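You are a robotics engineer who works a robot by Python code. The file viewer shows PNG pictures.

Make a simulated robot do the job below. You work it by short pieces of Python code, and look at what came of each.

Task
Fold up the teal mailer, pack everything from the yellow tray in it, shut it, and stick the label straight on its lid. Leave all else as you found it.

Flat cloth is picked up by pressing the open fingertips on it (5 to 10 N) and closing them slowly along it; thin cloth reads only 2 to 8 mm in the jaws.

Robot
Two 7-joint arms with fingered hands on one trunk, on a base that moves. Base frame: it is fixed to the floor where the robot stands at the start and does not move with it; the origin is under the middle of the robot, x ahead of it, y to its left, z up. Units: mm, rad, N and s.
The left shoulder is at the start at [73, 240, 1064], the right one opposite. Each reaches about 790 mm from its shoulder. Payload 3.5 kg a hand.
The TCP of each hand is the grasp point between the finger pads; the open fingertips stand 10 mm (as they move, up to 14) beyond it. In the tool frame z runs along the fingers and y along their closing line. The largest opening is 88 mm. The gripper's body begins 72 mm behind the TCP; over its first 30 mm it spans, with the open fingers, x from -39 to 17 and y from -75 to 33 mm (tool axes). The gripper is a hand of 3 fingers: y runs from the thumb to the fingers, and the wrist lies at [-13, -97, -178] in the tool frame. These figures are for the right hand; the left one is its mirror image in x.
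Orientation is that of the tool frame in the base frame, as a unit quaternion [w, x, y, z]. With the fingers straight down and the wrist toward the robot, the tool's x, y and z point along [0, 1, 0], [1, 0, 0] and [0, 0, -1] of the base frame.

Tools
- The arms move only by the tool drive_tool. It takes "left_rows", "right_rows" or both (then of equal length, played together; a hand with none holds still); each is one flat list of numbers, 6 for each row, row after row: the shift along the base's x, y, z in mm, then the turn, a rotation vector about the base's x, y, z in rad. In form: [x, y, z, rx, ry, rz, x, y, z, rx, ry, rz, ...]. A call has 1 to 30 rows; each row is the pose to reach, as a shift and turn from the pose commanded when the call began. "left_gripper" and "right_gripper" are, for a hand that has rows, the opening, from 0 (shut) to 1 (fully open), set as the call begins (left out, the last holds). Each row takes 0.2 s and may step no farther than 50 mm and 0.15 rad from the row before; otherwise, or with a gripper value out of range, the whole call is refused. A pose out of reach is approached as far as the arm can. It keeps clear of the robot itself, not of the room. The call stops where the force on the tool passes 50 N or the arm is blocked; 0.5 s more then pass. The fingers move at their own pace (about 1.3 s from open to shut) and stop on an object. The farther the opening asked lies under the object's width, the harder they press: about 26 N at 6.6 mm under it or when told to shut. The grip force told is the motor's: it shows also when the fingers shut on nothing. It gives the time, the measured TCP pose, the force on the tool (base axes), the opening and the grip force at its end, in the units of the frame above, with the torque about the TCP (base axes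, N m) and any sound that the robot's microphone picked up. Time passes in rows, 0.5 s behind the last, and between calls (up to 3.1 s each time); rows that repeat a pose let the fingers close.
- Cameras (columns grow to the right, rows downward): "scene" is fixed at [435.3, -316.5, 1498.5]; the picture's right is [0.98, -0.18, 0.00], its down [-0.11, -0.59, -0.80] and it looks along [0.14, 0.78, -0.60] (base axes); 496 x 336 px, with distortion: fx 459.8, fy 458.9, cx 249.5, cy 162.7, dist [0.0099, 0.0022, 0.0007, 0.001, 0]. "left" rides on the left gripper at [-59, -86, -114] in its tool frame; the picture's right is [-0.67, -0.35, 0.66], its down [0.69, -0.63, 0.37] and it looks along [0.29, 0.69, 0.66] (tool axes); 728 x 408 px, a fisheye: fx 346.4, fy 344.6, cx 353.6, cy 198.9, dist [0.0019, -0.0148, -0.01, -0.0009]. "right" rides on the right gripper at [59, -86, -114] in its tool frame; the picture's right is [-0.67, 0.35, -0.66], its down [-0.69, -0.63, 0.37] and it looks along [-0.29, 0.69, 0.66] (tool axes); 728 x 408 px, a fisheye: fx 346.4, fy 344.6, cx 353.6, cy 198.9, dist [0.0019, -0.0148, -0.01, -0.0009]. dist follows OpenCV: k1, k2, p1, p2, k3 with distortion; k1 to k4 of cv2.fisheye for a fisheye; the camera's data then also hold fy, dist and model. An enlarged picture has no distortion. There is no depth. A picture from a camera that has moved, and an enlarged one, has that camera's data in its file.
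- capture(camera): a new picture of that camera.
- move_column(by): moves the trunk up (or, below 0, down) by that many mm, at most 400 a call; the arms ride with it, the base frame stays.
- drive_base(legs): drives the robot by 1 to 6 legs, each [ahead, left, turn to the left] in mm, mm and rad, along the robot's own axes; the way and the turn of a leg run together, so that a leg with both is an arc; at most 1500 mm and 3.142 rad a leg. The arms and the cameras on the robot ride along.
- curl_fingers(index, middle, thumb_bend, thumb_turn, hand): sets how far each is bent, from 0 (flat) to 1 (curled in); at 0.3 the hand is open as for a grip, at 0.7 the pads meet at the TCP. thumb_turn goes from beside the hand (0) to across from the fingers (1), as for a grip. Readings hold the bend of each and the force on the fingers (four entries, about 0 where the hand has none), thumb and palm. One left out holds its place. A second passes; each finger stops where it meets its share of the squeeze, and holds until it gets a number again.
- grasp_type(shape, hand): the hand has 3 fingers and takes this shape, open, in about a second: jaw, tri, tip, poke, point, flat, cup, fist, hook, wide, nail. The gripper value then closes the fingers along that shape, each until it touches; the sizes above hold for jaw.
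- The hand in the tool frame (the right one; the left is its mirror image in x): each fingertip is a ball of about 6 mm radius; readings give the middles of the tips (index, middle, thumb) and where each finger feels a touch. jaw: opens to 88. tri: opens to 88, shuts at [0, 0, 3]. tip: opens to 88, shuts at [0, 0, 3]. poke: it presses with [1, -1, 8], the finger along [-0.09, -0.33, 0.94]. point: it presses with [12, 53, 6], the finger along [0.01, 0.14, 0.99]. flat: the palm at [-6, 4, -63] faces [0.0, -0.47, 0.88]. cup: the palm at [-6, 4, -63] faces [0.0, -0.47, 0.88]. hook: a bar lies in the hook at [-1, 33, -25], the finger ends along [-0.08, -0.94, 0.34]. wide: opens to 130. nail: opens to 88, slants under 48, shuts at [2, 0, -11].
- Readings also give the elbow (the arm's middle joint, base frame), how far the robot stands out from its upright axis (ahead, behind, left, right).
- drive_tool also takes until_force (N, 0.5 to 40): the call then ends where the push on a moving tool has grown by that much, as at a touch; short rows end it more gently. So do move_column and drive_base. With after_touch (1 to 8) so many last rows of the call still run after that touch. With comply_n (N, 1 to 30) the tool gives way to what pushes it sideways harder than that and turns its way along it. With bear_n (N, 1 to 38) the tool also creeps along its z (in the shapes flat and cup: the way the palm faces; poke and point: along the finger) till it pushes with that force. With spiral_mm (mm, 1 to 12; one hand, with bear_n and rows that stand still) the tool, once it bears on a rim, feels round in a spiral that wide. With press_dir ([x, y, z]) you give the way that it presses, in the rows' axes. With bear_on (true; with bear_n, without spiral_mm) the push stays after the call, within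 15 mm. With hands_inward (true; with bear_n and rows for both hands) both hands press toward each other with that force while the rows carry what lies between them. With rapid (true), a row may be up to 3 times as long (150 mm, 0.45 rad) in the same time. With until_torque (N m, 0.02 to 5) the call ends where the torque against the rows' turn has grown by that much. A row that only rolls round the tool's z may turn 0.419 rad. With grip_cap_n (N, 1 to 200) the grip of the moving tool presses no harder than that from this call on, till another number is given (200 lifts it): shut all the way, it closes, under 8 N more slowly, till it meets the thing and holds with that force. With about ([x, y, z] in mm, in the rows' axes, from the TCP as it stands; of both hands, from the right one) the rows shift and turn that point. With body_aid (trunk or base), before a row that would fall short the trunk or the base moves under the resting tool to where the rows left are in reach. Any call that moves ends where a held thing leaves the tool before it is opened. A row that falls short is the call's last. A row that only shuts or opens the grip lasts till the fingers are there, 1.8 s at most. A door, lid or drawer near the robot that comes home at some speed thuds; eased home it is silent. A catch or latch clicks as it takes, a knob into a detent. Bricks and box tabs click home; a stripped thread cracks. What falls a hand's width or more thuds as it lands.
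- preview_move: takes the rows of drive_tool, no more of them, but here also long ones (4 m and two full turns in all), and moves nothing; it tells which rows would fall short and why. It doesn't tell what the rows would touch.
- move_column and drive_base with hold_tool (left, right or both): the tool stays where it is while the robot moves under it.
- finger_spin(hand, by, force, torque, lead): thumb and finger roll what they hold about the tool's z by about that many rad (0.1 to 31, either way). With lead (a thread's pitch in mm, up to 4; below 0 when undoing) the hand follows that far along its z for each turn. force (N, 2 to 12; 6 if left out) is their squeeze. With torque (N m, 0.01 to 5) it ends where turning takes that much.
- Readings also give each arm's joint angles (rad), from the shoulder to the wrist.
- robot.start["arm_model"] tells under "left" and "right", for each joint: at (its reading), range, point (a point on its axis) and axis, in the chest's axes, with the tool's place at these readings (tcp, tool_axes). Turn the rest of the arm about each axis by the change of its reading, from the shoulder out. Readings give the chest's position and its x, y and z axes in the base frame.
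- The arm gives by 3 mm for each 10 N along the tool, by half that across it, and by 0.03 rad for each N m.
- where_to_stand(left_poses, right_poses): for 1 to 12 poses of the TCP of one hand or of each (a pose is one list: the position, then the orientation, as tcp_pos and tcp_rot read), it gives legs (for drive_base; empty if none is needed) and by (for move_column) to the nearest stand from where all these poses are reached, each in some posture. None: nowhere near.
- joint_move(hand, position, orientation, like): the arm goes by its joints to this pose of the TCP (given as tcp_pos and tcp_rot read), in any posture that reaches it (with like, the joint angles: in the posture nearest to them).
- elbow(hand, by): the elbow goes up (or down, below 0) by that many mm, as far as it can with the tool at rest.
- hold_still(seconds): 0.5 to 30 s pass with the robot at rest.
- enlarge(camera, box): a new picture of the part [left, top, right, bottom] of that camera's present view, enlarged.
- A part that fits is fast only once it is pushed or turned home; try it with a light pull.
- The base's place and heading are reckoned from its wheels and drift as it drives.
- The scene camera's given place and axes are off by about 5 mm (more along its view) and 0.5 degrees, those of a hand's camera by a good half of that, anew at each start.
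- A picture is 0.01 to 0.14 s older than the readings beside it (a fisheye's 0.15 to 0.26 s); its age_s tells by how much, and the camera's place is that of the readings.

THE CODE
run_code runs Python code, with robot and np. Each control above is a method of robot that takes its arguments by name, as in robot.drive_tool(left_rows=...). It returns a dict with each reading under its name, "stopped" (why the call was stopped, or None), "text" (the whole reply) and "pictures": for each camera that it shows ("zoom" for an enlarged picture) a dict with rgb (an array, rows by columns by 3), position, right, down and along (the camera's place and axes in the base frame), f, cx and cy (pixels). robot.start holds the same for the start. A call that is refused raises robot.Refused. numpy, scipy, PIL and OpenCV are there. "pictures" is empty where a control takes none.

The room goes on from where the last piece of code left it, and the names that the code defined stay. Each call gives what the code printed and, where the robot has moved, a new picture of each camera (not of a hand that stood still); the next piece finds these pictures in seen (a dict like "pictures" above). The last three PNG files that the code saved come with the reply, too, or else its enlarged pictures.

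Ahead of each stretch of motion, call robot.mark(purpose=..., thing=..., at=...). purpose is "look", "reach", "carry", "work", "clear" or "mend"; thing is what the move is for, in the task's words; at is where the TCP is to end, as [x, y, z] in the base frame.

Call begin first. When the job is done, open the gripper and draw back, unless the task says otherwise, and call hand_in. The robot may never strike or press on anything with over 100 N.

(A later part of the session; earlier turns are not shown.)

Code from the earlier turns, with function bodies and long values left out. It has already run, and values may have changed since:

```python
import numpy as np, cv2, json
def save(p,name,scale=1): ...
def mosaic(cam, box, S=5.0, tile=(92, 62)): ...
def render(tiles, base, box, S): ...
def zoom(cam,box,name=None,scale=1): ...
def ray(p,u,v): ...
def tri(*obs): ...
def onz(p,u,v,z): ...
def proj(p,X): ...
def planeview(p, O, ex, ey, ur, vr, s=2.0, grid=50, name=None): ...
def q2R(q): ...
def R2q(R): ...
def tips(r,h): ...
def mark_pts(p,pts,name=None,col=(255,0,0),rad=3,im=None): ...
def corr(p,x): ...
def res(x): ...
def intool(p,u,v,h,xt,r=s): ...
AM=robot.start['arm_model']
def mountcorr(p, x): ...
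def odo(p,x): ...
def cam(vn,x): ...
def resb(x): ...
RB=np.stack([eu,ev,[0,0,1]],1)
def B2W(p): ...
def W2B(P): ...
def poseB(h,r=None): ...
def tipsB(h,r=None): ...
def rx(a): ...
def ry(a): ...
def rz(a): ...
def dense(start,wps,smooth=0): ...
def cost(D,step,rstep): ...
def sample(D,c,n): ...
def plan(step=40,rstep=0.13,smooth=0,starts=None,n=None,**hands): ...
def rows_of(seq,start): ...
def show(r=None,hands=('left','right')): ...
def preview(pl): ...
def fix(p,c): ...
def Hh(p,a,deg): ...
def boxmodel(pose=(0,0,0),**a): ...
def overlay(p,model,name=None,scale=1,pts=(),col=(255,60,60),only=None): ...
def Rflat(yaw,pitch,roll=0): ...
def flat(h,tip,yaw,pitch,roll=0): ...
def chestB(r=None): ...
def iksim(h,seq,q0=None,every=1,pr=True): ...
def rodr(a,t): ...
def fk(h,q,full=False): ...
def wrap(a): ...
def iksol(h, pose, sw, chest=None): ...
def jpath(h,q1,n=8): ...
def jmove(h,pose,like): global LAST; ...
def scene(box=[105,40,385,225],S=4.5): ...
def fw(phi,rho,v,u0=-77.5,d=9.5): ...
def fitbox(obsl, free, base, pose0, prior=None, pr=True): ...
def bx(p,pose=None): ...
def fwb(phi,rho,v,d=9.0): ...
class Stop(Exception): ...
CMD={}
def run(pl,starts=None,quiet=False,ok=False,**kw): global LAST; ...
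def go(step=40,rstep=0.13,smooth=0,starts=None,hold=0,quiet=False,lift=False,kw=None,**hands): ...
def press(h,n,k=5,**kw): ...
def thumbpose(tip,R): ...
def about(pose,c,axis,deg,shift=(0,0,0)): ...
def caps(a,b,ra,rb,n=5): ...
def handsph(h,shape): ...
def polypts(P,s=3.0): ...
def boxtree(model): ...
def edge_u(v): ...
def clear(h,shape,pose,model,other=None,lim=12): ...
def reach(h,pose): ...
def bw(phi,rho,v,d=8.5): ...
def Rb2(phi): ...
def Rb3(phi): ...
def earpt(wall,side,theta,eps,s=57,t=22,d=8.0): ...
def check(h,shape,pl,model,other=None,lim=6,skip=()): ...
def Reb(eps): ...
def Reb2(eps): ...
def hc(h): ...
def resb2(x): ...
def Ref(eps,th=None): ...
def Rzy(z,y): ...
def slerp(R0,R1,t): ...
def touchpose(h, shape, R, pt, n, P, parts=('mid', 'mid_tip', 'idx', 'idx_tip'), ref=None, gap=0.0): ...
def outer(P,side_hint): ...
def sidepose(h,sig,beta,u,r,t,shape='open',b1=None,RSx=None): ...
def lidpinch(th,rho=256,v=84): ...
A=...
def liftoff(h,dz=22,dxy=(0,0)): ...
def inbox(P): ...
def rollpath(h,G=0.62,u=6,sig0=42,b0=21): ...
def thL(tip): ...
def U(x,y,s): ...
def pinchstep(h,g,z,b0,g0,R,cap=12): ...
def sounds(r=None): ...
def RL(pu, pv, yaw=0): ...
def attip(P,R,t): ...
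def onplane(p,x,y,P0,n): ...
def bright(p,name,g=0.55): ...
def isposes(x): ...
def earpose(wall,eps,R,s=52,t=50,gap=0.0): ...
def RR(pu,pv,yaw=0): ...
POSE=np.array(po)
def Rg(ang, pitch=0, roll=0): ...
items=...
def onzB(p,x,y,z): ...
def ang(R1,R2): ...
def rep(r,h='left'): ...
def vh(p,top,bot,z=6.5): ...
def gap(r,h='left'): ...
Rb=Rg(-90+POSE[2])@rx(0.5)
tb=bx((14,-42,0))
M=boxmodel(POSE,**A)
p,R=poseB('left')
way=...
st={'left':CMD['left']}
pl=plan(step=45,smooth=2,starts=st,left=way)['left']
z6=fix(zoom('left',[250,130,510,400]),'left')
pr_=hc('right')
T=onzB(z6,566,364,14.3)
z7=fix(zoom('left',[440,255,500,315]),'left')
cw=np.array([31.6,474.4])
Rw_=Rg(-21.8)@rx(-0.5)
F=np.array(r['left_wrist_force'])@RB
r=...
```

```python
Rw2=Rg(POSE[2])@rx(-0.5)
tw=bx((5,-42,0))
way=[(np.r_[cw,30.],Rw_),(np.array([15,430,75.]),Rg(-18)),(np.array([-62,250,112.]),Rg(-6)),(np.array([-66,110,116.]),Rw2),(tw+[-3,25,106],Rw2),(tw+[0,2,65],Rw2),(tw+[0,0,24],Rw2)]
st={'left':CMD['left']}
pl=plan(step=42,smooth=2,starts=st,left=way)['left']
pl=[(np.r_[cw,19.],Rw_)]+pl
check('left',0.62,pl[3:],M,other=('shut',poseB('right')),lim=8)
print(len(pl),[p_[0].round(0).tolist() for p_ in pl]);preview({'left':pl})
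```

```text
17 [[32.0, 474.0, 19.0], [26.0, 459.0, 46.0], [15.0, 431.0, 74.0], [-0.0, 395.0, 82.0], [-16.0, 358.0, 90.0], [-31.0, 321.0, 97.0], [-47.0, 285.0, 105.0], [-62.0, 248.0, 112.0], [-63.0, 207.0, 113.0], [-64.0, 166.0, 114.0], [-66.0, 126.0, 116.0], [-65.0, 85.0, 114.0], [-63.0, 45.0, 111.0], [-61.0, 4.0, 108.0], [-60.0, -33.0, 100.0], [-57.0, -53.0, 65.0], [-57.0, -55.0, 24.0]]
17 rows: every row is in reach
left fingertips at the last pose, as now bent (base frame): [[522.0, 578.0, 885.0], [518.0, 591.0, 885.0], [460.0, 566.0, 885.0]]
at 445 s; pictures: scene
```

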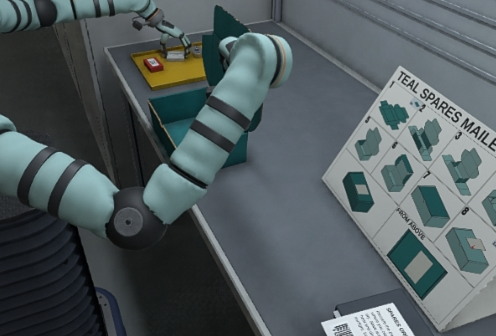

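```python
robot.mark(purpose='carry',thing='gaskets box',at=B2W(tw+[0,0,13]).tolist())
pl2=pl[:-1]+[(tw+[0,0,36],Rw2),(tw+[0,0,21],Rw2)]
r=run({'left':pl2},starts=st,quiet=True);rep(r)
r=run({'left':[(tw+[0,0,z],Rw2) for z in (18,15,12.5,10,7.5)]},starts={'left':CMD['left']},quiet=True,until_force=1.5);rep(r)
p,R=poseB('left')
if r['stopped'] and p[2]<18:
    robot.mark(purpose='clear',thing='gaskets box',at=B2W(p+[0,0,20]).tolist())
    r=run({'left':[(p+[0,0,z],R) for z in (1,2,8,22)]},quiet=True,ok=True,left_gripper=0.76,grip_cap_n=20);rep(r)
    cf=np.array([103.4,474.4]);Rf=Rg(-9.5)
    way=[(tw+[-3,8,72],Rw2),(tw+[-6,45,108],Rw2),(np.array([-70,150,114.]),Rg(-2)),(np.array([-55,262,110.]),Rg(-5)),(np.array([cf[0]-22,cf[1]-30,72.]),Rf),(np.r_[cf,52.],Rf)]
    st={'left':CMD['left']}
    pl=plan(step=45,smooth=2,starts=st,left=way)['left']
    check('left',0.76,pl,M,other=('shut',poseB('right')),lim=8)
    preview({'left':pl+[(np.r_[cf,14.],Rf)]});print(reach('left',(np.r_[cf,14.],Rf)))
```

```text
t 449.1 stop None tcp [-55.8 -58.5  23.3] w 50.6 gf 12.3 ff [6.7, 4.4, 0.0, 0.1, 11.1, 0.0] F [-0.1  0.5 -0.8]
    tips [[-4.8, 32.5, 4.7], [8.2, 31.7, 3.0], [-0.5, -31.4, 2.5]] B z [18.9 20.7 20.5] ['left_touch: [[-5.5, 29.3, 2.7], [8.9, 29.4, 3.5], [-0.9, -27.6, 2.6]]']
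t 450.4 stopped stopped in row 4 (left hand): the force on the tool changed by as much as was asked; the commanded pose now lies on the row's line, as far along as the tool got []
left tcp [-55.5 -59.5  17. ] y [1.   0.02 0.01] z [ 0.01  0.   -1.  ] F [ 0.4 -1.1  0.1] w 50.6 ff [6.6, 4.8, 0.1, 0.0, 11.4, 0.1]
   tips [[-22.9, -63.7, 12.6], [-23.0, -50.9, 15.1], [-86.9, -60.5, 14.2]] q [1.347, 0.323, -1.215, 1.595, 1.183, -1.901, 2.105] elbow [-209.  237.  196.]
  >> ['left_touch: [[-5.1, 28.6, 4.9], [7.8, 29.0, 2.7], [-0.9, -26.9, 3.5]]', "left joints allow a turn about the tool's z of: [2.443, -0.698]", "stopped in row 4 (left hand): the force on the tool changed by as much as was asked; the commanded pose now lies on the row's line, as far along as the tool got"]
t 450.4 stop stopped in row 4 (left hand): the force on the tool changed by as much as was asked; the commanded pose now lies on the row's line, as far along as the tool got tcp [-55.5 -59.5  17. ] w 50.6 gf 12.0 ff [6.6, 4.8, 0.1, 0.0, 11.4, 0.1] F [ 0.4 -1.1  0.1]
    tips [[-4.8, 32.5, 4.7], [8.0, 32.6, 2.3], [-0.5, -31.4, 2.5]] B z [12.6 15.1 14.2] ['left_touch: [[-5.1, 28.6, 4.9], [7.8, 29.0, 2.7], [-0.9, -26.9, 3.5]]']
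t 452.2 stop None tcp [-55.9 -57.8  37.6] w 67.9 gf 0.2 ff [0.0, 0.0, 0.0, 0.0, 0.0, 0.0] F [0.2 0.1 0.2]
    tips [[-4.8, 39.3, 4.0], [9.7, 38.9, 3.2], [-0.3, -41.2, 3.5]] B z [34.  34.8 33.7] []
16 rows: every row is in reach
left fingertips at the last pose, as now bent (base frame): [[565.0, 1125.0, 874.0], [564.0, 1139.0, 875.0], [484.0, 1125.0, 875.0]]
596
at 453 s; pictures: scene, left
```

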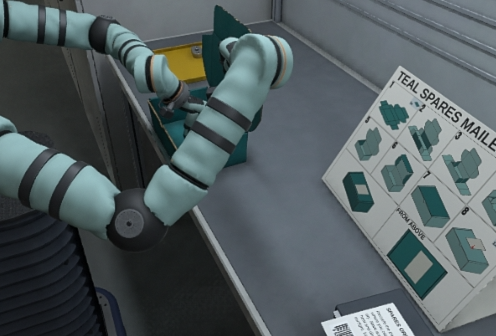

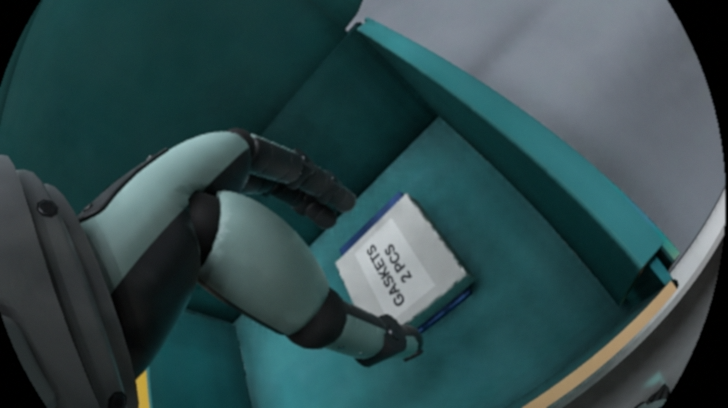

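```python
robot.mark(purpose='reach',thing='flange in the yellow tray',at=B2W(pl[-1][0]).tolist())
r=run({'left':pl},starts=st,quiet=True,left_gripper=0.72);rep(r)
z6=fix(zoom('left',[270,150,480,380]),'left');bright(z6,'z6.png',0.6)
pr_=fix(zoom('right',[20,100,260,400]),'right');bright(pr_,'r1.png',0.6)
```

```text
t 457.2 stop None tcp [100.9 475.8  51.6] w 62.1 gf 0.2 ff [0.0, 0.0, 0.0, 0.0, 0.1, 0.1] F [1.5 0.2 0.3]
    tips [[-5.5, 38.8, 4.2], [9.0, 38.5, 2.1], [-0.7, -37.2, 2.4]] B z [47.5 49.6 49.1] []
at 458 s; pictures: scene, left, z6.png, r1.png
```

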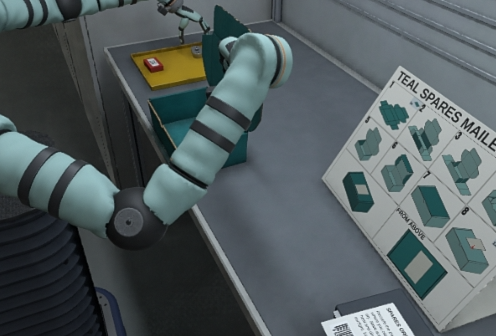

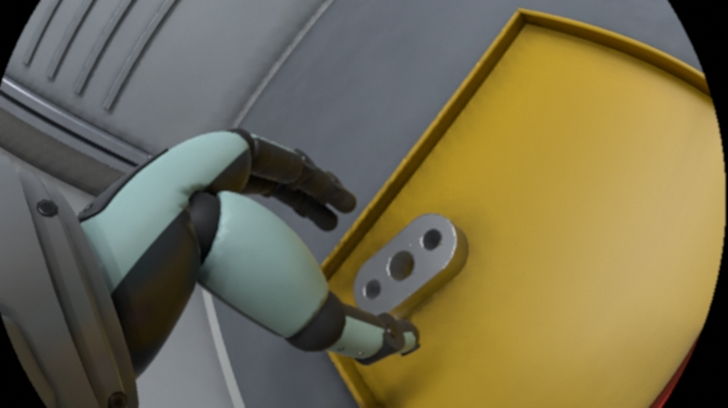

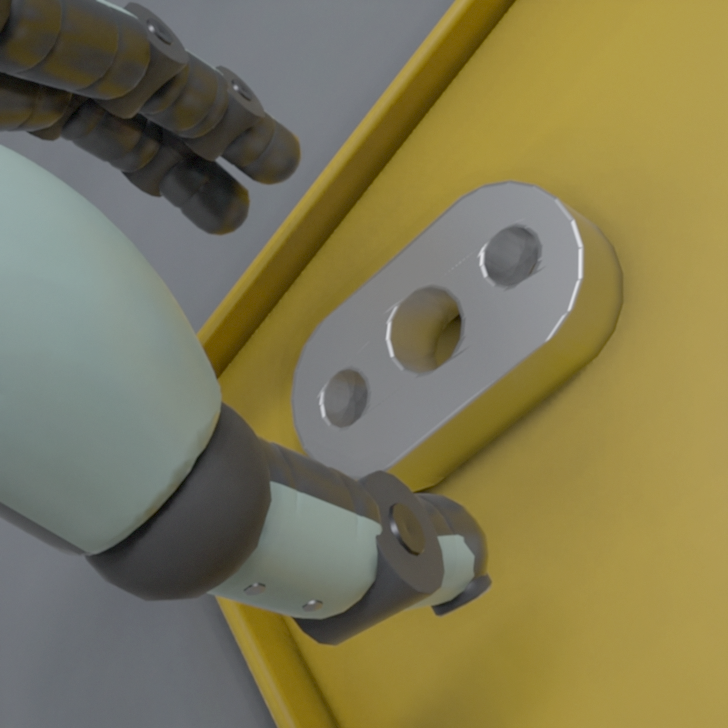

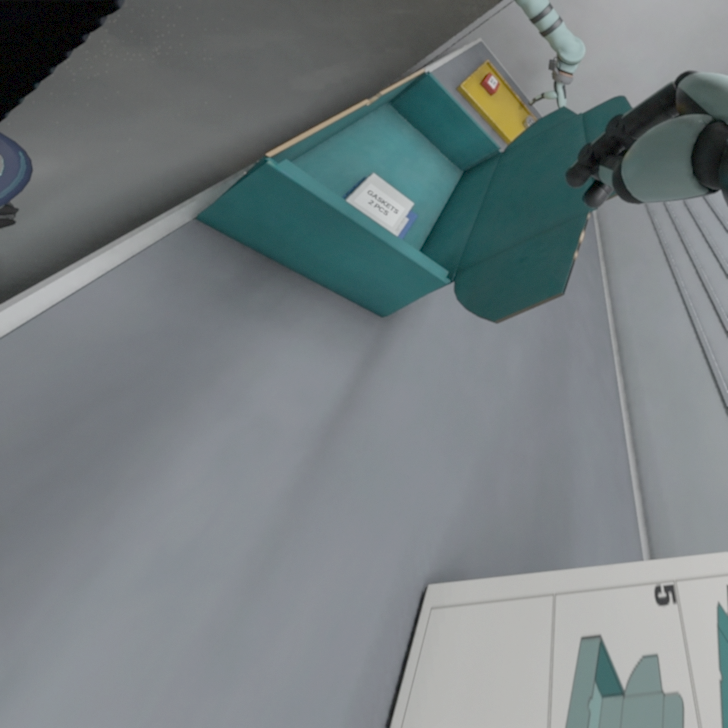

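```python
hs=np.array([onzB(z6,*q,19.3) for q in [(511,256),(425,330),(344,397)]]);print(hs.round(1))
d=hs[2]-hs[0];yf=np.degrees(np.arctan2(d[1],d[0]))-90;cf=hs.mean(0)[:2];print(yf,cf,vh(z6,(582,270),(622,290),19.3))
Rf=Rg(yf)@rx(-0.5)
if np.linalg.norm(cf-[103.4,474.4])<8:
    robot.mark(purpose='reach',thing='flange in the yellow tray',at=B2W(np.r_[cf,13.5]).tolist())
    r=run({'left':[(np.r_[cf,z],Rf) for z in (46,36,25,17,13.8,13.8)]},quiet=True,left_gripper=0.56);rep(r)
    if max(r['left_finger forces'])<4:
        robot.mark(purpose='work',thing='flange',at=B2W(np.r_[cf,13.5]).tolist())
        r=run({'left':[(np.r_[cf,13.8],Rf)]*3},starts={'left':CMD['left']},quiet=True,left_gripper=0.0,grip_cap_n=20);rep(r);print(gap(r))
```

```text
[[101.1 452.2  19.3]
 [104.6 473.   19.3]
 [108.6 493.5  19.3]]
-10.270758895676238 [104.7497 472.9039] (array([ 89. , 445.7,  19.3]), np.float64(7.95))
t 460.1 stop None tcp [104.7 475.9  14.3] w 49.0 gf 0.0 ff [0.0, 0.0, 0.0, 0.0, 0.2, 0.0] F [0.1 0.2 0.5]
    tips [[-4.1, 30.9, 4.5], [9.3, 30.4, 3.3], [0.3, -30.3, 1.3]] B z [ 9.9 11.2 12.9] []
t 461.9 stop None tcp [104.6 476.   13.8] w 26.8 gf 20.3 ff [12.8, 5.8, 0.1, 0.1, 19.0, 0.0] F [ 0.3  0.1 -0. ]
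    tips [[-4.5, 19.0, 2.2], [9.5, 20.0, 2.9], [-0.8, -20.3, 2.4]] B z [11.7 11.1 11.3] ['left_touch: [[-4.2, 15.5, 3.2], [9.8, 15.9, 3.1], [0.7, -17.1, 2.0]]']
39.3
at 462 s; pictures: scene, left
```

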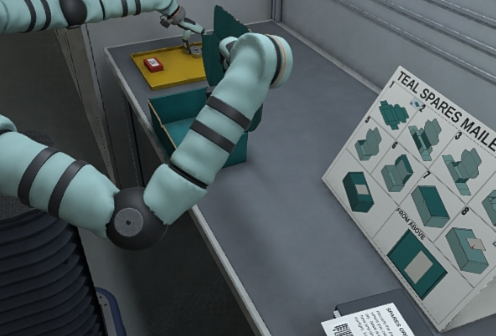

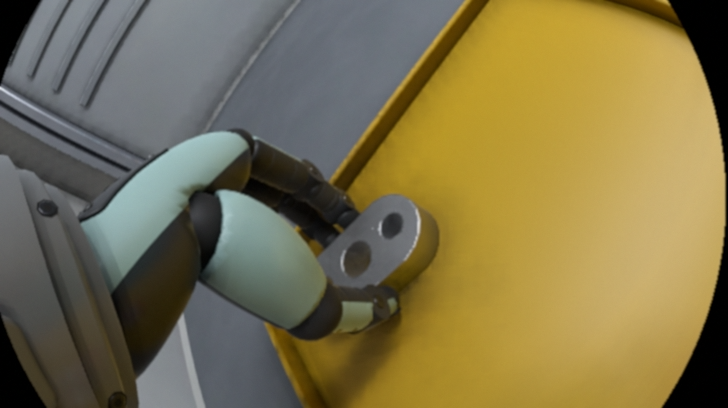

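```python
Rf2=Rg(POSE[2])@rx(-0.5)
tf=bx((22,48,0))
way=[(np.r_[cf+[-3,-2],36.],Rf),(np.array([55,410,80.]),Rg(-8)),(np.array([-45,255,114.]),Rg(-3)),(np.array([-50,130,116.]),Rf2),(tf+[-4,22,104],Rf2),(tf+[0,2,65],Rf2),(tf+[0,0,34],Rf2)]
st={'left':CMD['left']}
pl=[(np.r_[cf,20.],Rf)]+plan(step=40,smooth=2,starts={'left':(np.r_[cf,20.],Rf)},left=way)['left']+[(tf+[0,0,20],Rf2)]
check('left',0.45,pl[3:],M,other=('shut',poseB('right')),lim=8)
robot.mark(purpose='carry',thing='flange',at=B2W(tf+[0,0,11]).tolist())
r=run({'left':pl},starts=st,quiet=True);rep(r)
r=run({'left':[(tf+[0,0,z],Rf2) for z in (16,13,10.5,8,5.5,3)]},starts={'left':CMD['left']},quiet=True,until_force=2);rep(r)
```

```text
left 12 427 ['mid-B 8']
left 13 430 ['mid-B 7']
t 466.5 stop None tcp [-41.3  35.9  20.9] w 26.0 gf 20.0 ff [12.6, 5.9, 0.0, 0.0, 18.5, 0.0] F [ 0.5  0.3 -1.7]
    tips [[-4.5, 19.0, 2.2], [9.5, 20.0, 2.9], [-0.8, -20.3, 2.4]] B z [18.8 18.1 18.4] ['left_touch: [[-4.0, 16.0, 2.6], [10.2, 15.4, 3.9], [1.1, -16.1, 1.8]]']
t 468.1 stopped stopped in row 5 (left hand): the force on the tool changed by as much as was asked; the commanded pose now lies on the row's line, as far along as the tool got []
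left tcp [-40.1  37.3  14. ] y [1.   0.02 0.  ] z [ 0.  0. -1.] F [-0.1 -0.2  0.1] w 25.5 ff [12.9, 6.2, 0.1, 0.0, 19.4, 0.1]
   tips [[-21.1, 33.1, 11.9], [-20.3, 47.1, 11.2], [-60.4, 36.1, 11.5]] q [1.206, 0.581, -1.127, 1.78, 1.133, -1.82, 1.955] elbow [-227.  325.  183.]
  >> ['left_touch: [[-4.3, 15.4, 3.2], [9.5, 16.0, 3.6], [0.0, -17.4, 2.6]]', "left joints allow a turn about the tool's z of: [2.967, -0.698]", "stopped in row 5 (left hand): the force on the tool changed by as much as was asked; the commanded pose now lies on the row's line, as far along as the tool got"]
t 468.1 stop stopped in row 5 (left hand): the force on the tool changed by as much as was asked; the commanded pose now lies on the row's line, as far along as the tool got tcp [-40.1  37.3  14. ] w 25.5 gf 19.9 ff [12.9, 6.2, 0.1, 0.0, 19.4, 0.1] F [-0.1 -0.2  0.1]
    tips [[-4.5, 19.0, 2.2], [9.5, 20.0, 2.9], [-0.8, -20.3, 2.4]] B z [11.9 11.2 11.5] ['left_touch: [[-4.3, 15.4, 3.2], [9.5, 16.0, 3.6], [0.0, -17.4, 2.6]]']
at 468 s; pictures: scene, left
```

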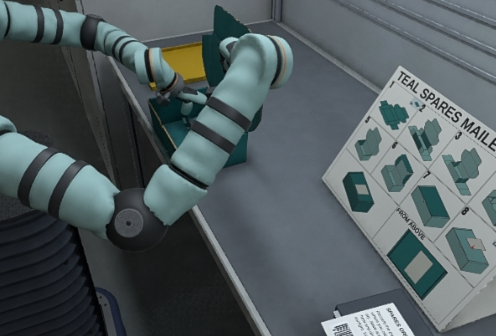

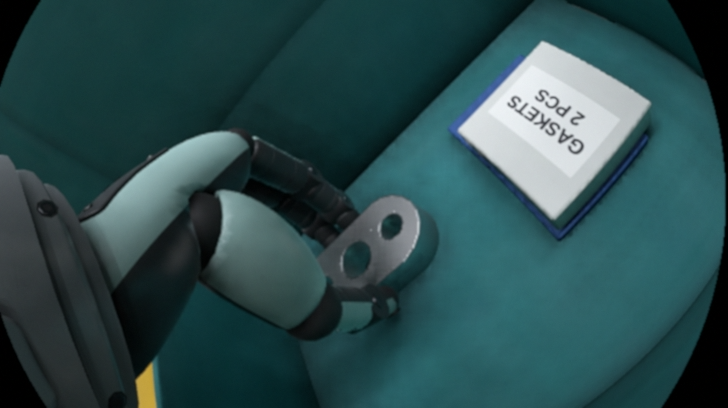

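```python
p,R=poseB('left')
robot.mark(purpose='clear',thing='flange',at=B2W(p+[0,0,50]).tolist())
r=run({'left':[(p+[dx,0,z],R) for dx,z in ((0,0),(0,2),(0,10),(-2,28),(-6,55),(-10,82))]},quiet=True,ok=True,left_gripper=0.46);rep(r)
cr=items['red'].mean(0)[:2];Rr_=Rg(-85.3)
way=[(bx((5,75,112)),Rg(-8)),(np.array([-66,170,116.]),Rg(-32)),(np.array([-60,300,98.]),Rg(-65)),(np.array([cr[0],cr[1]-18,68.]),Rg(-84)),(np.r_[cr,50.],Rr_)]
st={'left':CMD['left']}
pl=plan(step=45,rstep=0.14,smooth=2,starts=st,left=way)['left']
check('left',0.95,pl,M,other=('shut',poseB('right')),lim=8)
robot.mark(purpose='reach',thing='bolts box in the yellow tray',at=B2W(pl[-1][0]).tolist())
r=run({'left':pl},starts=st,quiet=True,left_gripper=0.95);rep(r)
z6=fix(zoom('left',[270,140,520,400]),'left');bright(z6,'z6.png',0.6)
```

```text
t 470.7 stop None tcp [-49.4  38.3  93.4] w 40.1 gf 0.0 ff [0.1, 0.0, 0.0, 0.0, 0.0, 0.1] F [-0.3 -1.  -0.2]
    tips [[-4.9, 26.5, 3.3], [8.6, 26.0, 3.4], [-0.2, -27.6, 2.3]] B z [90.3 90.2 90.9] []
t 473.7 stop None tcp [-53.8 435.6  45.2] w 79.1 gf 0.2 ff [0.0, 0.1, 0.0, 0.0, 0.1, 0.0] F [-0.2 -0.7 -0.3]
    tips [[-4.5, 47.6, 3.4], [9.5, 47.5, 3.3], [0.4, -48.2, 2.3]] B z [42.2 42.4 42.5] []
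at 474 s; pictures: scene, left, z6.png
```

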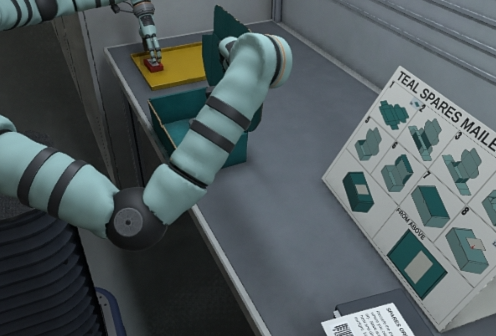

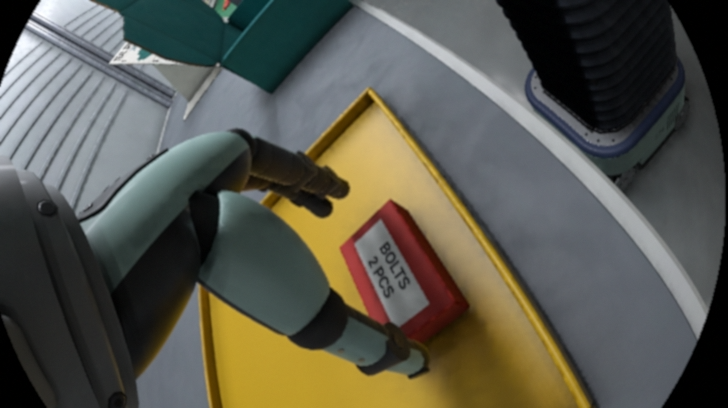

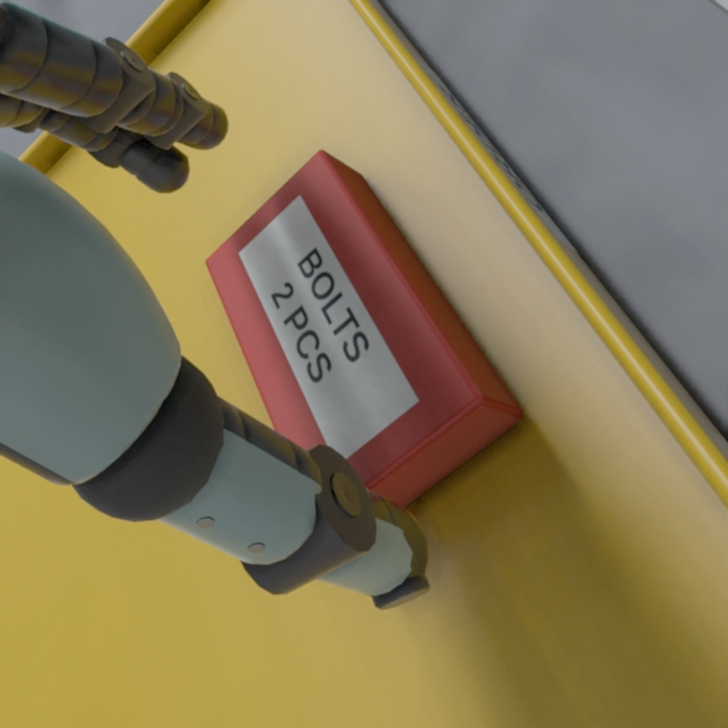

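```python
c1,c2,c3=[onzB(z6,*q,20.5) for q in [(321,150),(481,396),(206,262)]]
d=c1-c2;yr=np.degrees(np.arctan2(d[1],d[0]));cr2=((c2+c3)/2)[:2];print(c1,c2,c3,cr2,yr,np.linalg.norm(d),vh(z6,(481,398),(522,414),20.5))
Rr_=Rg(yr)@rx(-0.5)
if np.linalg.norm(cr2-cr)<8:
    robot.mark(purpose='reach',thing='bolts box in the yellow tray',at=B2W(np.r_[cr2,15]).tolist())
    r=run({'left':[(np.r_[cr2,z],Rr_) for z in (38,27,19,15.5,15.5)]},quiet=True);rep(r)
    if max(r['left_finger forces'])<4:
        robot.mark(purpose='work',thing='bolts box',at=B2W(np.r_[cr2,15]).tolist())
        r=run({'left':[(np.r_[cr2,15.5],Rr_)]*3},starts={'left':CMD['left']},quiet=True,left_gripper=0.0,grip_cap_n=20);rep(r);print(gap(r))
```

```text
[-72.8627 399.9026  20.5   ] [-77.7509 467.3806  20.5   ] [-32.1851 403.0374  20.5   ] [-54.968 435.209] -85.85668885689275 67.6547854922325 (array([-77.5, 467.6,  20.5]), np.float64(7.95))
t 475.7 stop None tcp [-55.4 432.8  17.4] w 79.1 gf 0.0 ff [0.0, 0.0, 0.0, 0.1, 0.0, 0.1] F [-0.4 -0.6 -0.9]
    tips [[-4.5, 47.6, 3.4], [9.5, 47.5, 3.3], [0.4, -48.2, 2.3]] B z [14.2 14.3 14.9] []
t 477.3 stop None tcp [-55.4 433.1  17.1] w 62.1 gf 19.7 ff [12.6, 7.2, 0.0, 0.0, 20.0, 0.0] F [-0.  -0.2  0.1]
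    tips [[-5.4, 40.4, 3.4], [10.2, 39.6, 3.1], [0.0, -37.4, 1.7]] B z [13.9 14.2 15.2] ['left_touch: [[-4.5, 36.8, 4.4], [10.4, 37.0, 2.2], [0.1, -32.4, 1.8]]']
77.8
at 477 s; pictures: scene, left
```

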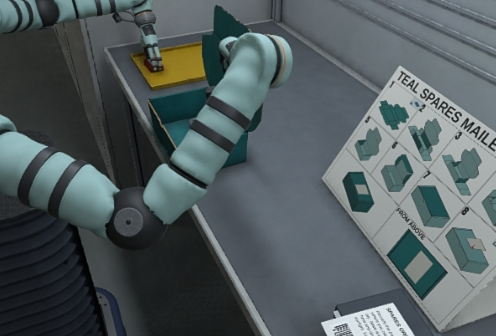

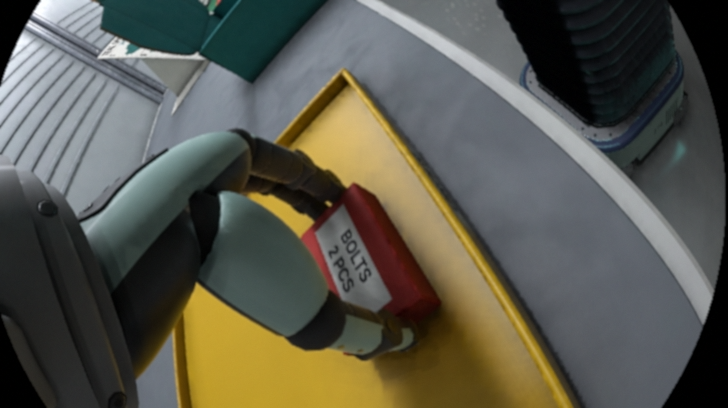

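```python
M=boxmodel(POSE,**A)
def lidf(lam=None,B=None):
    B=A['B'] if B is None else B
    lam=B+A['L'] if lam is None else lam
    Zb=rz(POSE[2]);a=np.radians(lam);b=np.radians(B)
    return bx((77+77.3*np.cos(b),0,-1.5+77.3*np.sin(b))),Zb@np.array([np.cos(a),0,np.sin(a)]),Zb@np.array([np.sin(a),0,-np.cos(a)]),Zb@np.array([0,1.,0])
H,ew,en,ev=lidf()
print(list(M))
for k in ('L','T','Dr'):
    P=M[k]-H;print(k,np.c_[P@ew,P@ev,P@en].round(1).tolist())
pr_=fix(zoom('right',[20,100,420,408]),'right')
overlay({**pr_,'rgb':255*(pr_['rgb']/255.)**0.6},M,'r1.png',1.5)
pl_=fix(zoom('left',[90,0,380,140]),'left')
overlay({**pl_,'rgb':255*(pl_['rgb']/255.)**0.6},M,'l1.png',1.5)
```

```text
['base', 'F', 'B', 'L', 'T', 'EFl', 'EBl', 'Dl', 'Sl', 'Rl', 'Il', 'EFr', 'EBr', 'Dr', 'Sr', 'Rr', 'Ir']
L [[0.4, -110.5, -2.0], [0.4, 110.5, -2.0], [147.6, 110.5, -2.0], [147.6, -110.5, -2.0]]
T [[147.6, -105.0, -2.0], [147.6, 105.0, -2.0], [201.1, 105.0, -2.0], [213.1, 98.0, -2.0], [219.1, 85.0, -2.0], [219.1, -85.0, -2.0], [213.1, -98.0, -2.0], [201.1, -105.0, -2.0]]
Dr [[2.1, -109.9, -2.0], [4.1, -121.9, -2.5], [11.1, -136.9, -3.1], [24.1, -151.9, -3.7], [42.1, -165.9, -4.3], [64.1, -177.9, -4.7], [117.6, -177.9, -4.7], [141.1, -109.9, -2.0]]
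at 480 s; pictures: r1.png, l1.png
```

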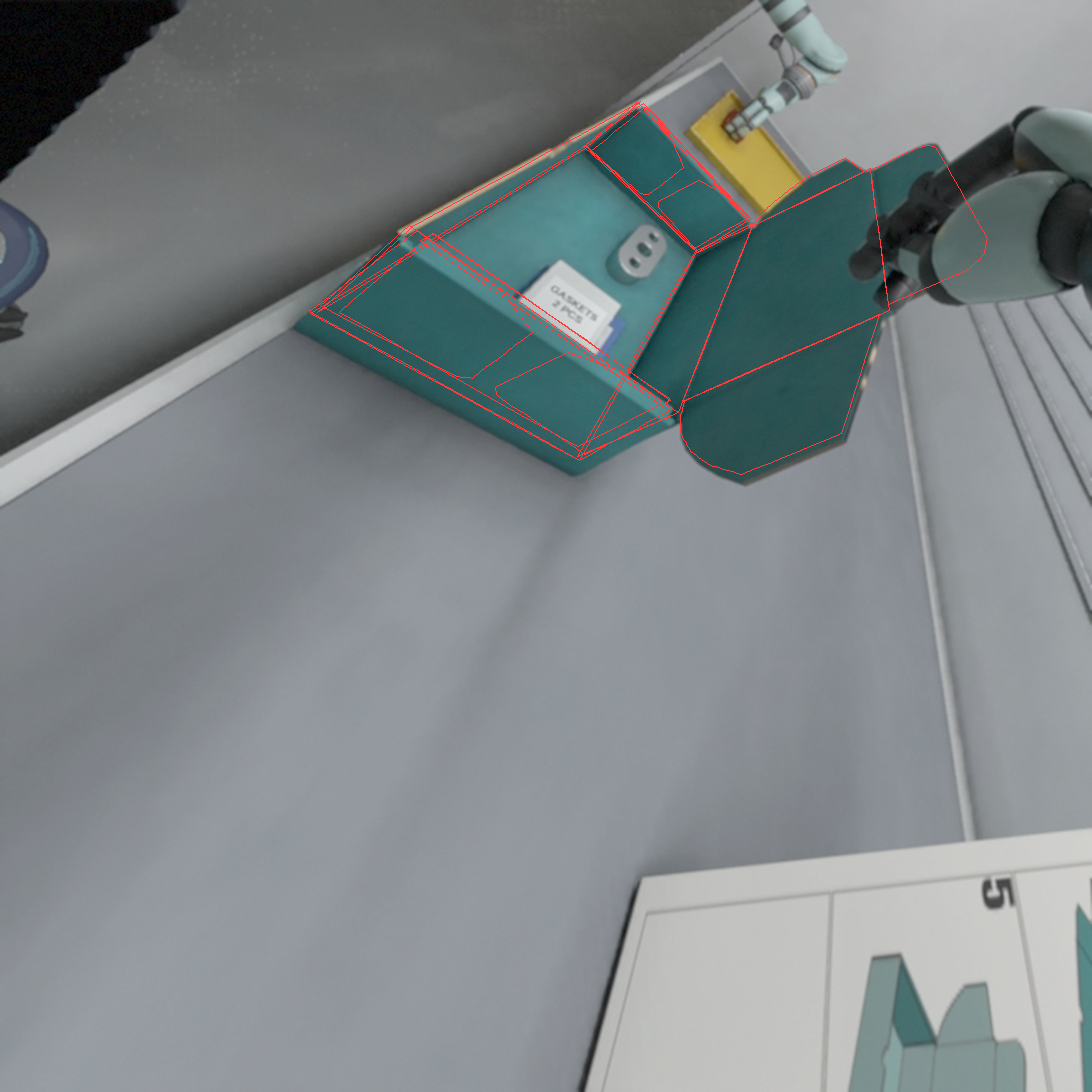

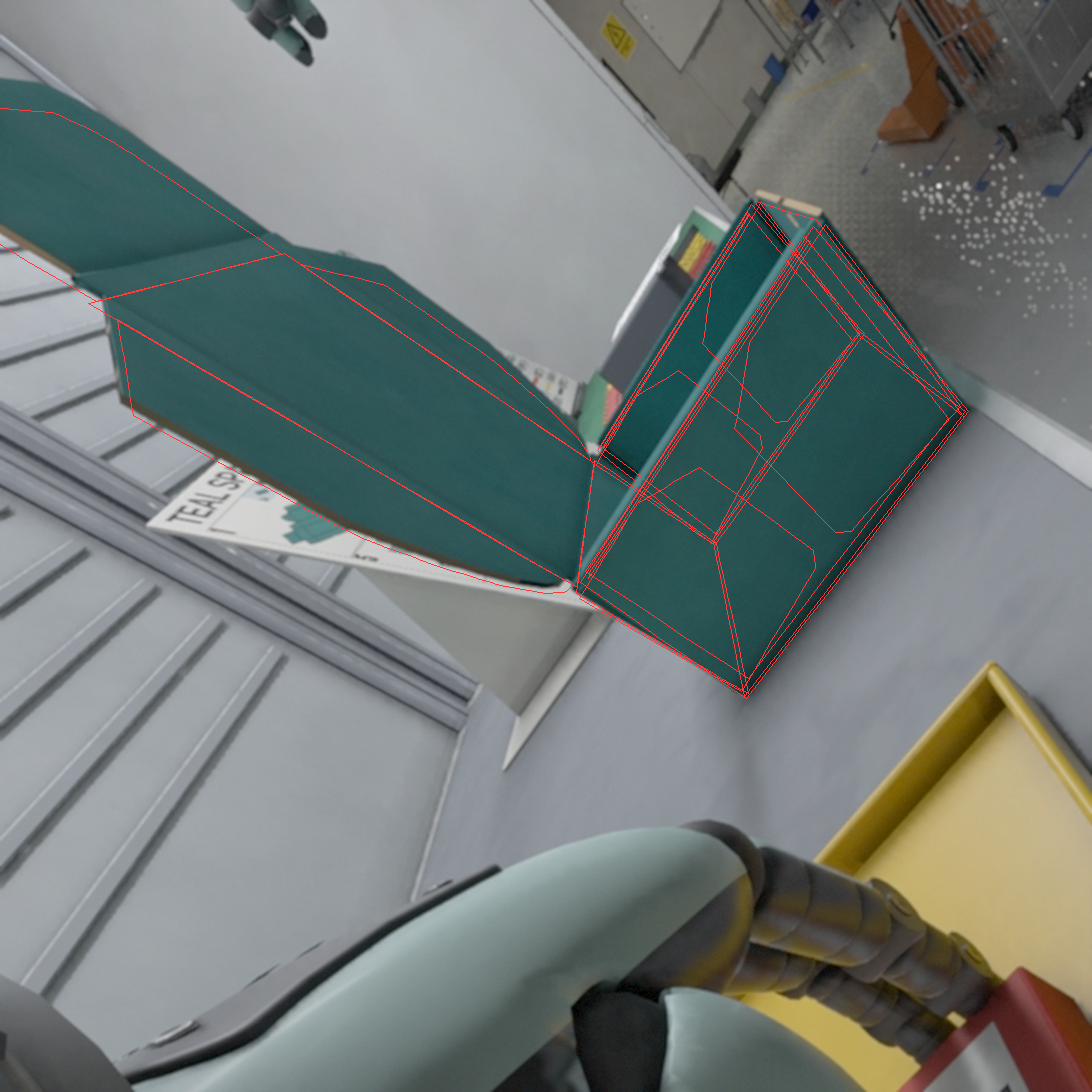

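```python
def lidf(lam=None):
    B=A['B'];lam=B+A['L'] if lam is None else lam
    Zb=rz(POSE[2]);a=np.radians(lam);m=boxmodel(POSE,**A)['L']
    return (m[0]+m[1])/2,Zb@np.array([np.cos(a),0,np.sin(a)]),Zb@np.array([np.sin(a),0,-np.cos(a)]),Zb@np.array([0,1.,0])
def tipsT(h,g):
    S=handsph(h,float(g));return S['idx_tip'][0][0],S['mid_tip'][0][0],S['th_tip'][0][0]
def twist(T,g=0.5,a=16,dep=88,gam=20,beta=0,gapT=0,gapF=0):
    # right hand: index in front of the lid below the crease, thumb behind the tuck flap
    H,ew,en,ev=lidf();C=H+147.2*ew;ti,tm,tt=tipsT('right',g)
    t=np.cos(np.radians(T))*ew-np.sin(np.radians(T))*en;o=np.sin(np.radians(T))*ew+np.cos(np.radians(T))*en
    def mk(e):
        y0=np.cos(e)*en+np.sin(e)*ew
        R=Rzy(ev,y0)@ry(beta)@rx(-gam)
        p=C-a*ew-dep*ev-R@ti
        nmax=max((p+R@ti-C)@en+5.5,(p+R@tm-C)@en+6)
        return p-(nmax+1.5+gapF)*en,R
    es=np.radians(np.linspace(-125,25,1501))
    err=[(((lambda P:P[0]+P[1]@tt)(mk(e))-C)@o-8-gapT,((lambda P:P[0]+P[1]@tt)(mk(e))-C)@t) for e in es[::5]]
    err=np.array(err);ok=np.where(err[:,1]>10)[0];i=ok[np.argmin(abs(err[ok,0]))]
    return mk(es[::5][i]),err[i,1],np.degrees(es[::5][i])
for gam,beta in ((15,0),(20,0),(25,0),(20,8),(20,-8)):
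    print('gam',gam,'beta',beta)
    for T in (0,30,60,90,102):
        po,s,e=twist(T,gam=gam,beta=beta)
        m=boxmodel(POSE,**{**A,'T':T})
        print('  ',T,'s',round(s),'e',round(e),reach('right',po),po[0].round(0),[c for c in clear('right',0.5,po,m,lim=3) if '_tip' not in c])
```

```text
gam 15 beta 0
   0 s 36 e -112 611 [ 36. -94. 234.] ['idx-Dr -6', 'th-T 2']
   30 s 39 e -89 549 [ 25. -94. 235.] ['idx-Dr -4', 'th-T 2']
   60 s 46 e -63 474 [ 14. -95. 231.] ['idx-Dr -1', 'th-T 3']
   90 s 56 e -32 402 [  3. -95. 220.] ['mid-Dr -0', 'idx-L 1']
   102 s 60 e -18 387 [  1. -95. 213.] ['mid-Dr -4', 'idx-L 1']
gam 20 beta 0
   0 s 35 e -112 619 [ 36. -92. 233.] ['idx-Dr -6', 'th-T 2']
   30 s 38 e -90 555 [ 26. -92. 234.] ['idx-Dr -3', 'th-T 2']
   60 s 45 e -64 474 [ 14. -92. 231.] ['idx-L 0']
   90 s 54 e -32 394 [  4. -93. 220.] ['mid-L 2', 'idx-L 1']
   102 s 58 e -18 375 [  2. -93. 214.] ['mid-L -2', 'idx-T 1']
gam 25 beta 0
   0 s 33 e -112 627 [ 36. -90. 233.] ['idx-Dr -7', 'th-T 2']
   30 s 36 e -91 561 [ 26. -90. 234.] ['idx-Dr -3', 'th-T 3']
   60 s 42 e -66 477 [ 15. -90. 230.] ['idx-L 1']
   90 s 52 e -34 389 [  5. -90. 220.] ['idx-T 2']
   102 s 56 e -20 367 [  2. -90. 214.] ['mid-L 0', 'idx-T 0']
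gam 20 beta 8
   0 s 35 e -109 596 [ 36. -91. 233.] ['idx-Dr -2', 'th-T -3']
   30 s 38 e -87 529 [ 25. -91. 234.] ['idx-L 1', 'th-T -0']
   60 s 45 e -61 448 [ 14. -92. 230.] ['idx-L 1', 'th-T 2']
   90 s 54 e -30 379 [  4. -92. 220.] ['mid-L 2', 'idx-L 2', 'th-T 3']
   102 s 58 e -16 369 [  2. -92. 213.] ['mid-L -2', 'idx-L 2']
gam 20 beta -8
   0 s 35 e -114 640 [ 37. -93. 233.] ['idx-L -8', 'th-T 3']
   30 s 38 e -92 580 [ 26. -93. 235.] ['idx-Dr -7']
   60 s 45 e -66 499 [ 14. -93. 231.] ['idx-Dr -3']
   90 s 55 e -35 412 [  4. -93. 220.] ['mid-Dr 1', 'idx-T 1']
   102 s 59 e -20 385 [  2. -93. 214.] ['mid-Dr -2', 'idx-T -1']
at 480 s; pictures: none, as the robot has not moved
```

```python
def twist2(T,s,g=0.8,dep=88,gam=15,beta=6,gapT=0,gapF=0):
    H,ew,en,ev=lidf();C=H+147.2*ew;ti,tm,tt=tipsT('right',g)
    t=np.cos(np.radians(T))*ew-np.sin(np.radians(T))*en;o=np.sin(np.radians(T))*ew+np.cos(np.radians(T))*en
    th=C+s*t+(8+gapT)*o;best=None
    for e in np.arange(-125,10,0.25):
        y0=np.cos(np.radians(e))*en+np.sin(np.radians(e))*ew
        R=Rzy(ev,y0)@ry(beta)@rx(-gam);p=th-R@tt;p=p+ev*(-dep-(p+R@ti-C)@ev)
        er=abs(max((p+R@ti-C)@en+5.5,(p+R@tm-C)@en+6)+1.5+gapF)
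        if (p+R@ti-C)@ew<0 and (best is None or er<best[0]): best=(er,(p,R),-(p+R@ti-C)@ew,e)
    return best[1:]
for g,gam,beta in ((0.75,15,6),(0.75,8,6),(0.7,12,5)):
    print(g,gam,beta)
    for T,s in ((0,52),(30,54),(60,56),(90,58),(102,58)):
        po,a,e=twist2(T,s,g=g,gam=gam,beta=beta)
        print('  ',T,'a',round(a),'e',e,reach('right',po),po[0].round(0),clear('right',g,po,boxmodel(POSE,**{**A,'T':T}),lim=2))
def flappose(h,D,rho,s,g,el=40,gam=25,lam=None,gap=0.0,tilt=0):
    # thumb tip on the dust flap's outer face; fingers behind the lid
    H,ew,en,ev=lidf(lam);sg=-1 if h=='right' else 1;tt=tipsT(h,g)[2];d=np.radians(D)
    f=sg*np.cos(d)*ev-np.sin(d)*en;o=sg*np.sin(d)*ev+np.cos(d)*en
    th=H+rho*ew+sg*110*ev+s*f+(8.3+gap)*o
    y0=np.cos(np.radians(el))*en+np.sin(np.radians(el))*ew
    R=Rzy(-sg*ev,y0)@rx(gam)@ry(tilt)
    return (th-R@tt,R)
for h in ('right','left'):
  for g,el in ((0.88,47),):
    for D,rho,s,lam in ((0,70,57,None),(30,70,57,None),(60,78,55,None),(85,88,52,None),(97,92,50,None),(95,92,50,110),(93,92,50,125),(92,92,50,140)):
        po=flappose(h,D,rho,s,g,el=el,lam=lam);Lx=0 if lam is None else lam-A['B']
        m=boxmodel(POSE,**{**A,'T':55,'L':Lx,'D'+h[0]:D})
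        H,ew,en,ev=lidf(lam);ti,tm,tt=tipsT(h,g)
        print(h,D,lam,reach(h,po),po[0].round(0),[[round((po[0]+po[1]@x-H)@e_) for e_ in (ew,ev,en)] for x in (ti,tm)],clear(h,g,po,m,lim=4))
```

```text
0.75 15 6
   0 a 22 e -103.75 581 [ 36. -91. 238.] ['idx_tip-L 1', 'idx-Dr -4', 'th_tip-T 1', 'th-T -5']
   30 a 23 e -82.25 514 [ 22. -91. 237.] ['idx_tip-L 1', 'idx-L 1', 'th_tip-T 1', 'th-T -3']
   60 a 30 e -62.25 452 [  9. -91. 227.] ['idx_tip-L 1', 'idx-L 1', 'th_tip-T 1', 'th-T -1']
   90 a 47 e -49.5 415 [  0. -91. 205.] ['idx_tip-L 1', 'idx-L 2', 'th-T 1']
   102 a 59 e -49.0 413 [ -1. -91. 193.] ['idx_tip-L 1', 'idx-L 2']
0.75 8 6
   0 a 23 e -104.25 573 [ 36. -95. 237.] ['idx_tip-L 1', 'idx-Dr -3', 'th_tip-T 1', 'th-T -4']
   30 a 25 e -83.25 513 [ 22. -96. 236.] ['idx_tip-L 1', 'idx-L 0', 'th_tip-T 1', 'th-T -3']
   60 a 32 e -63.75 459 [  9. -96. 225.] ['idx_tip-L 1', 'idx-L 1', 'th_tip-T 1', 'th-T -2']
   90 a 50 e -51.5 428 [  0. -96. 203.] ['idx_tip-L 1', 'idx-L 1', 'th-T -0']
   102 a 61 e -51.0 426 [ -1. -96. 191.] ['idx_tip-L 1', 'idx-L 1', 'th-T 0']
0.7 12 5
   0 a 18 e -105.0 583 [ 36. -93. 240.] ['idx_tip-L 1', 'idx-Dr -3', 'th_tip-T 1', 'th-T -3']
   30 a 20 e -82.5 517 [ 22. -94. 239.] ['idx_tip-L 1', 'idx-L 0', 'th_tip-T 1', 'th-T -3']
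   60 a 26 e -61.5 455 [  9. -94. 228.] ['idx_tip-L 1', 'idx-L 1', 'th_tip-T 1', 'th-T -1']
   90 a 43 e -47.75 419 [  1. -94. 207.] ['idx_tip-L 1', 'idx-L 2', 'th-T 1']
   102 a 54 e -47.25 417 [ -1. -94. 195.] ['idx_tip-L 1', 'idx-L 2']
right 0 None 615 [  69. -159.  172.] [[132, -129, 59], [123, -128, 70]] ['th_tip-Dr 1', 'th-Dr 4']
right 30 None 586 [  40. -157.  175.] [[132, -125, 30], [123, -124, 40]] ['th_tip-Dr 1']
right 60 None 559 [  18. -138.  185.] [[140, -106, 7], [131, -105, 18]] ['idx_tip-Dr 1', 'idx-L 2', 'th_tip-Dr 2']
right 85 None 547 [  11. -116.  196.] [[150, -85, 0], [141, -83, 10]] ['mid_tip-L 4', 'idx_tip-L -4', 'idx-L -3', 'th_tip-Dr 2']
right 97 None 545 [  12. -106.  200.] [[154, -74, 0], [145, -73, 11]] ['mid_tip-T 4', 'idx_tip-T 0', 'idx-T 1', 'th_tip-Dr 2']
right 95 110 505 [ -41. -109.  183.] [[154, -76, 0], [145, -74, 11]] ['mid_tip-T 3', 'idx_tip-T 1', 'idx-T 1', 'th_tip-Dr 2']
right 93 125 490 [ -66. -111.  163.] [[154, -77, 1], [145, -76, 11]] ['mid_tip-T 4', 'idx_tip-T 1', 'idx-T 2', 'th_tip-Dr 2']
right 92 140 482 [ -86. -112.  138.] [[154, -78, 1], [145, -77, 11]] ['idx_tip-T 2', 'idx-T 2', 'th_tip-Dr 2']
left 0 None 597 [ 64. 139. 172.] [[132, 129, 59], [123, 128, 70]] ['th_tip-Dl 1', 'th-Dl 4']
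left 30 None 567 [ 34. 135. 175.] [[132, 125, 30], [123, 124, 40]] ['th_tip-Dl 1']
left 60 None 542 [ 13. 116. 185.] [[140, 106, 7], [131, 105, 18]] ['idx_tip-Dl 1', 'idx-L 2', 'th_tip-Dl 2']
left 85 None 531 [  7.  93. 196.] [[150, 85, 0], [141, 83, 10]] ['mid_tip-L 4', 'idx_tip-L -4', 'idx-L -3', 'th_tip-Dl 2']
left 97 None 530 [  8.  83. 200.] [[154, 74, 0], [145, 73, 11]] ['mid_tip-T 4', 'idx_tip-T 0', 'idx-T 1', 'th_tip-Dl 2']
left 95 110 490 [-45.  84. 183.] [[154, 76, 0], [145, 74, 11]] ['mid_tip-T 3', 'idx_tip-T 1', 'idx-T 1', 'th_tip-Dl 2']
left 93 125 474 [-70.  85. 163.] [[154, 77, 1], [145, 76, 11]] ['mid_tip-T 4', 'idx_tip-T 1', 'idx-T 2', 'th_tip-Dl 2']
left 92 140 466 [-90.  85. 138.] [[154, 78, 1], [145, 77, 11]] ['idx_tip-T 2', 'idx-T 2', 'th_tip-Dl 2']
at 480 s; pictures: none, as the robot has not moved
```

```python
TW=dict(g=0.75,gam=8,beta=4)
preT,a_,e_=twist2(0,50,dep=140,gapT=6,gapF=7,**TW);inT=twist2(0,50,gapT=6,gapF=7,**TW)[0]
print(preT[0].round(0),a_,e_,reach('right',preT),reach('right',inT))
stR=poseB('right')
wayR=[(np.array([-20,-200,265.]),Rzy((0.1,0.85,-0.5),(0.95,0.05,0.2))),(preT[0]+[-6,-28,8],preT[1]@rz(-30)),preT]
Rr2=Rg(-90+POSE[2])@rx(-0.5);tr_=bx((-25,46,0))
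wayL=[(np.r_[cr2+[-2,-3],40.],Rr_),(np.array([-66,360,88.]),Rr_),(np.array([-82,235,120.]),Rr2),(np.array([-88,120,120.]),Rr2),(tr_+[0,20,106],Rr2),(tr_+[0,2,66],Rr2),(tr_+[0,0,36],Rr2),(tr_+[0,0,23],Rr2)]
st={'left':CMD['left'],'right':stR}
pl=plan(step=36,rstep=0.12,smooth=2,starts=st,left=wayL,right=wayR)
print(len(pl['left']))
check('left',0.78,pl['left'][2:],M,lim=8);check('right',0.75,pl['right'],M,lim=8)
seq=pl['right']+[inT]+[twist2(T,s,**TW)[0] for T,s in ((0,52),(30,54),(60,56),(90,58),(102,58))]
iksim('right',seq,every=3);print(AM['right']['range'])
preview(pl)
```

```text
[  37. -148.  238.] 21.7085547385908 -114.5 603 598
33
right 26 537 ['mid-Dr 8']
right 27 549 ['mid-Dr 8', 'idx_tip-Dr 6']
right 28 560 ['idx_tip-Dr 2', 'idx-Dr 6']
right 29 571 ['idx_tip-Dr -1', 'idx-Dr 2']
right 30 582 ['idx_tip-Dr 0', 'idx-Dr 1']
right 31 593 ['idx_tip-Dr 3', 'idx-Dr 2']
right 32 603 ['idx_tip-Dr 6', 'idx-Dr 4']
0 q [ 0.93  0.83 -0.03  1.56  2.41 -1.7  -0.28] err 0.0 0.0 elbow [-284. -420.  178.] wrist [ -63. -366.  353.]
3 q [ 0.86  0.84  0.    1.62  2.3  -1.52 -0.03] err 0.0 0.0 elbow [-299. -427.  164.] wrist [ -76. -374.  337.]
6 q [ 0.78  0.86  0.02  1.7   2.15 -1.34  0.27] err 0.0 0.0 elbow [-316. -437.  155.] wrist [ -93. -375.  326.]
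9 q [ 0.72  0.91 -0.    1.79  1.98 -1.17  0.64] err 0.0 0.0 elbow [-333. -452.  155.] wrist [-112. -370.  321.]
12 q [ 0.69  1.   -0.05  1.88  1.79 -1.07  1.1 ] err 0.0 0.0 elbow [-346. -468.  168.] wrist [-129. -360.  323.]
15 q [ 0.83  1.09 -0.2   1.81  1.86 -1.18  1.49] err 0.0 0.0 elbow [-330. -474.  205.] wrist [-112. -350.  345.]
18 q [ 0.98  1.13 -0.36  1.7   2.01 -1.33  1.81] err 0.0 0.0 elbow [-311. -469.  237.] wrist [ -86. -342.  362.]
21 q [ 1.14  1.12 -0.52  1.55  2.2  -1.5   2.08] err 0.0 0.0 elbow [-290. -456.  262.] wrist [ -54. -337.  374.]
24 q [ 1.28  1.08 -0.67  1.36  2.42 -1.67  2.32] err 0.0 0.0 elbow [-269. -437.  281.] wrist [ -18. -335.  377.]
27 q [ 1.4   1.01 -0.8   1.13  2.67 -1.86  2.57] err 0.0 0.0 elbow [-248. -412.  295.] wrist [  18. -336.  371.]
30 q [ 1.47  0.83 -0.77  0.85  2.86 -2.22  2.97] err 0.9 0.0 elbow [-220. -364.  295.] wrist [  56. -320.  364.]
33 q [ 1.97  0.66 -2.26  0.66 -0.49  2.04 -1.87] err 0.0 0.0 elbow [-205. -284.  386.] wrist [  79. -256.  354.]
36 q [ 2.08  1.15 -2.07  1.64 -0.39  0.62 -1.79] err 0.0 0.0 elbow [-278. -403.  433.] wrist [ -52. -259.  331.]
38 q [ 1.92  1.22 -1.97  1.8  -0.42  0.28 -1.85] err 0.0 0.0 elbow [-282. -427.  402.] wrist [ -84. -259.  280.]
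[[-1.15192, 2.96706], [-0.40143, 2.56563], [-2.56563, 2.56563], [0.03491, 2.51327], [-2.86234, 2.86234], [-2.86234, 2.86234], [-3.00197, 3.00197]]
33 rows: right hand would fall short: row 30 (row 30: joint 5 at its end (1 is at the shoulder); short by 4.0 mm and 0.087 rad; another posture of the arm reaches the last pose; with body_aid the robot looks for a place from which the rows are in reach)
left fingertips at the last pose, as now bent (base frame): [[445.0, 612.0, 882.0], [458.0, 615.0, 883.0], [431.0, 688.0, 884.0]]
right fingertips at the last pose, as now bent (base frame): [[608.0, 508.0, 1099.0], [597.0, 504.0, 1109.0], [598.0, 498.0, 1090.0]]
at 482 s; pictures: scene
```

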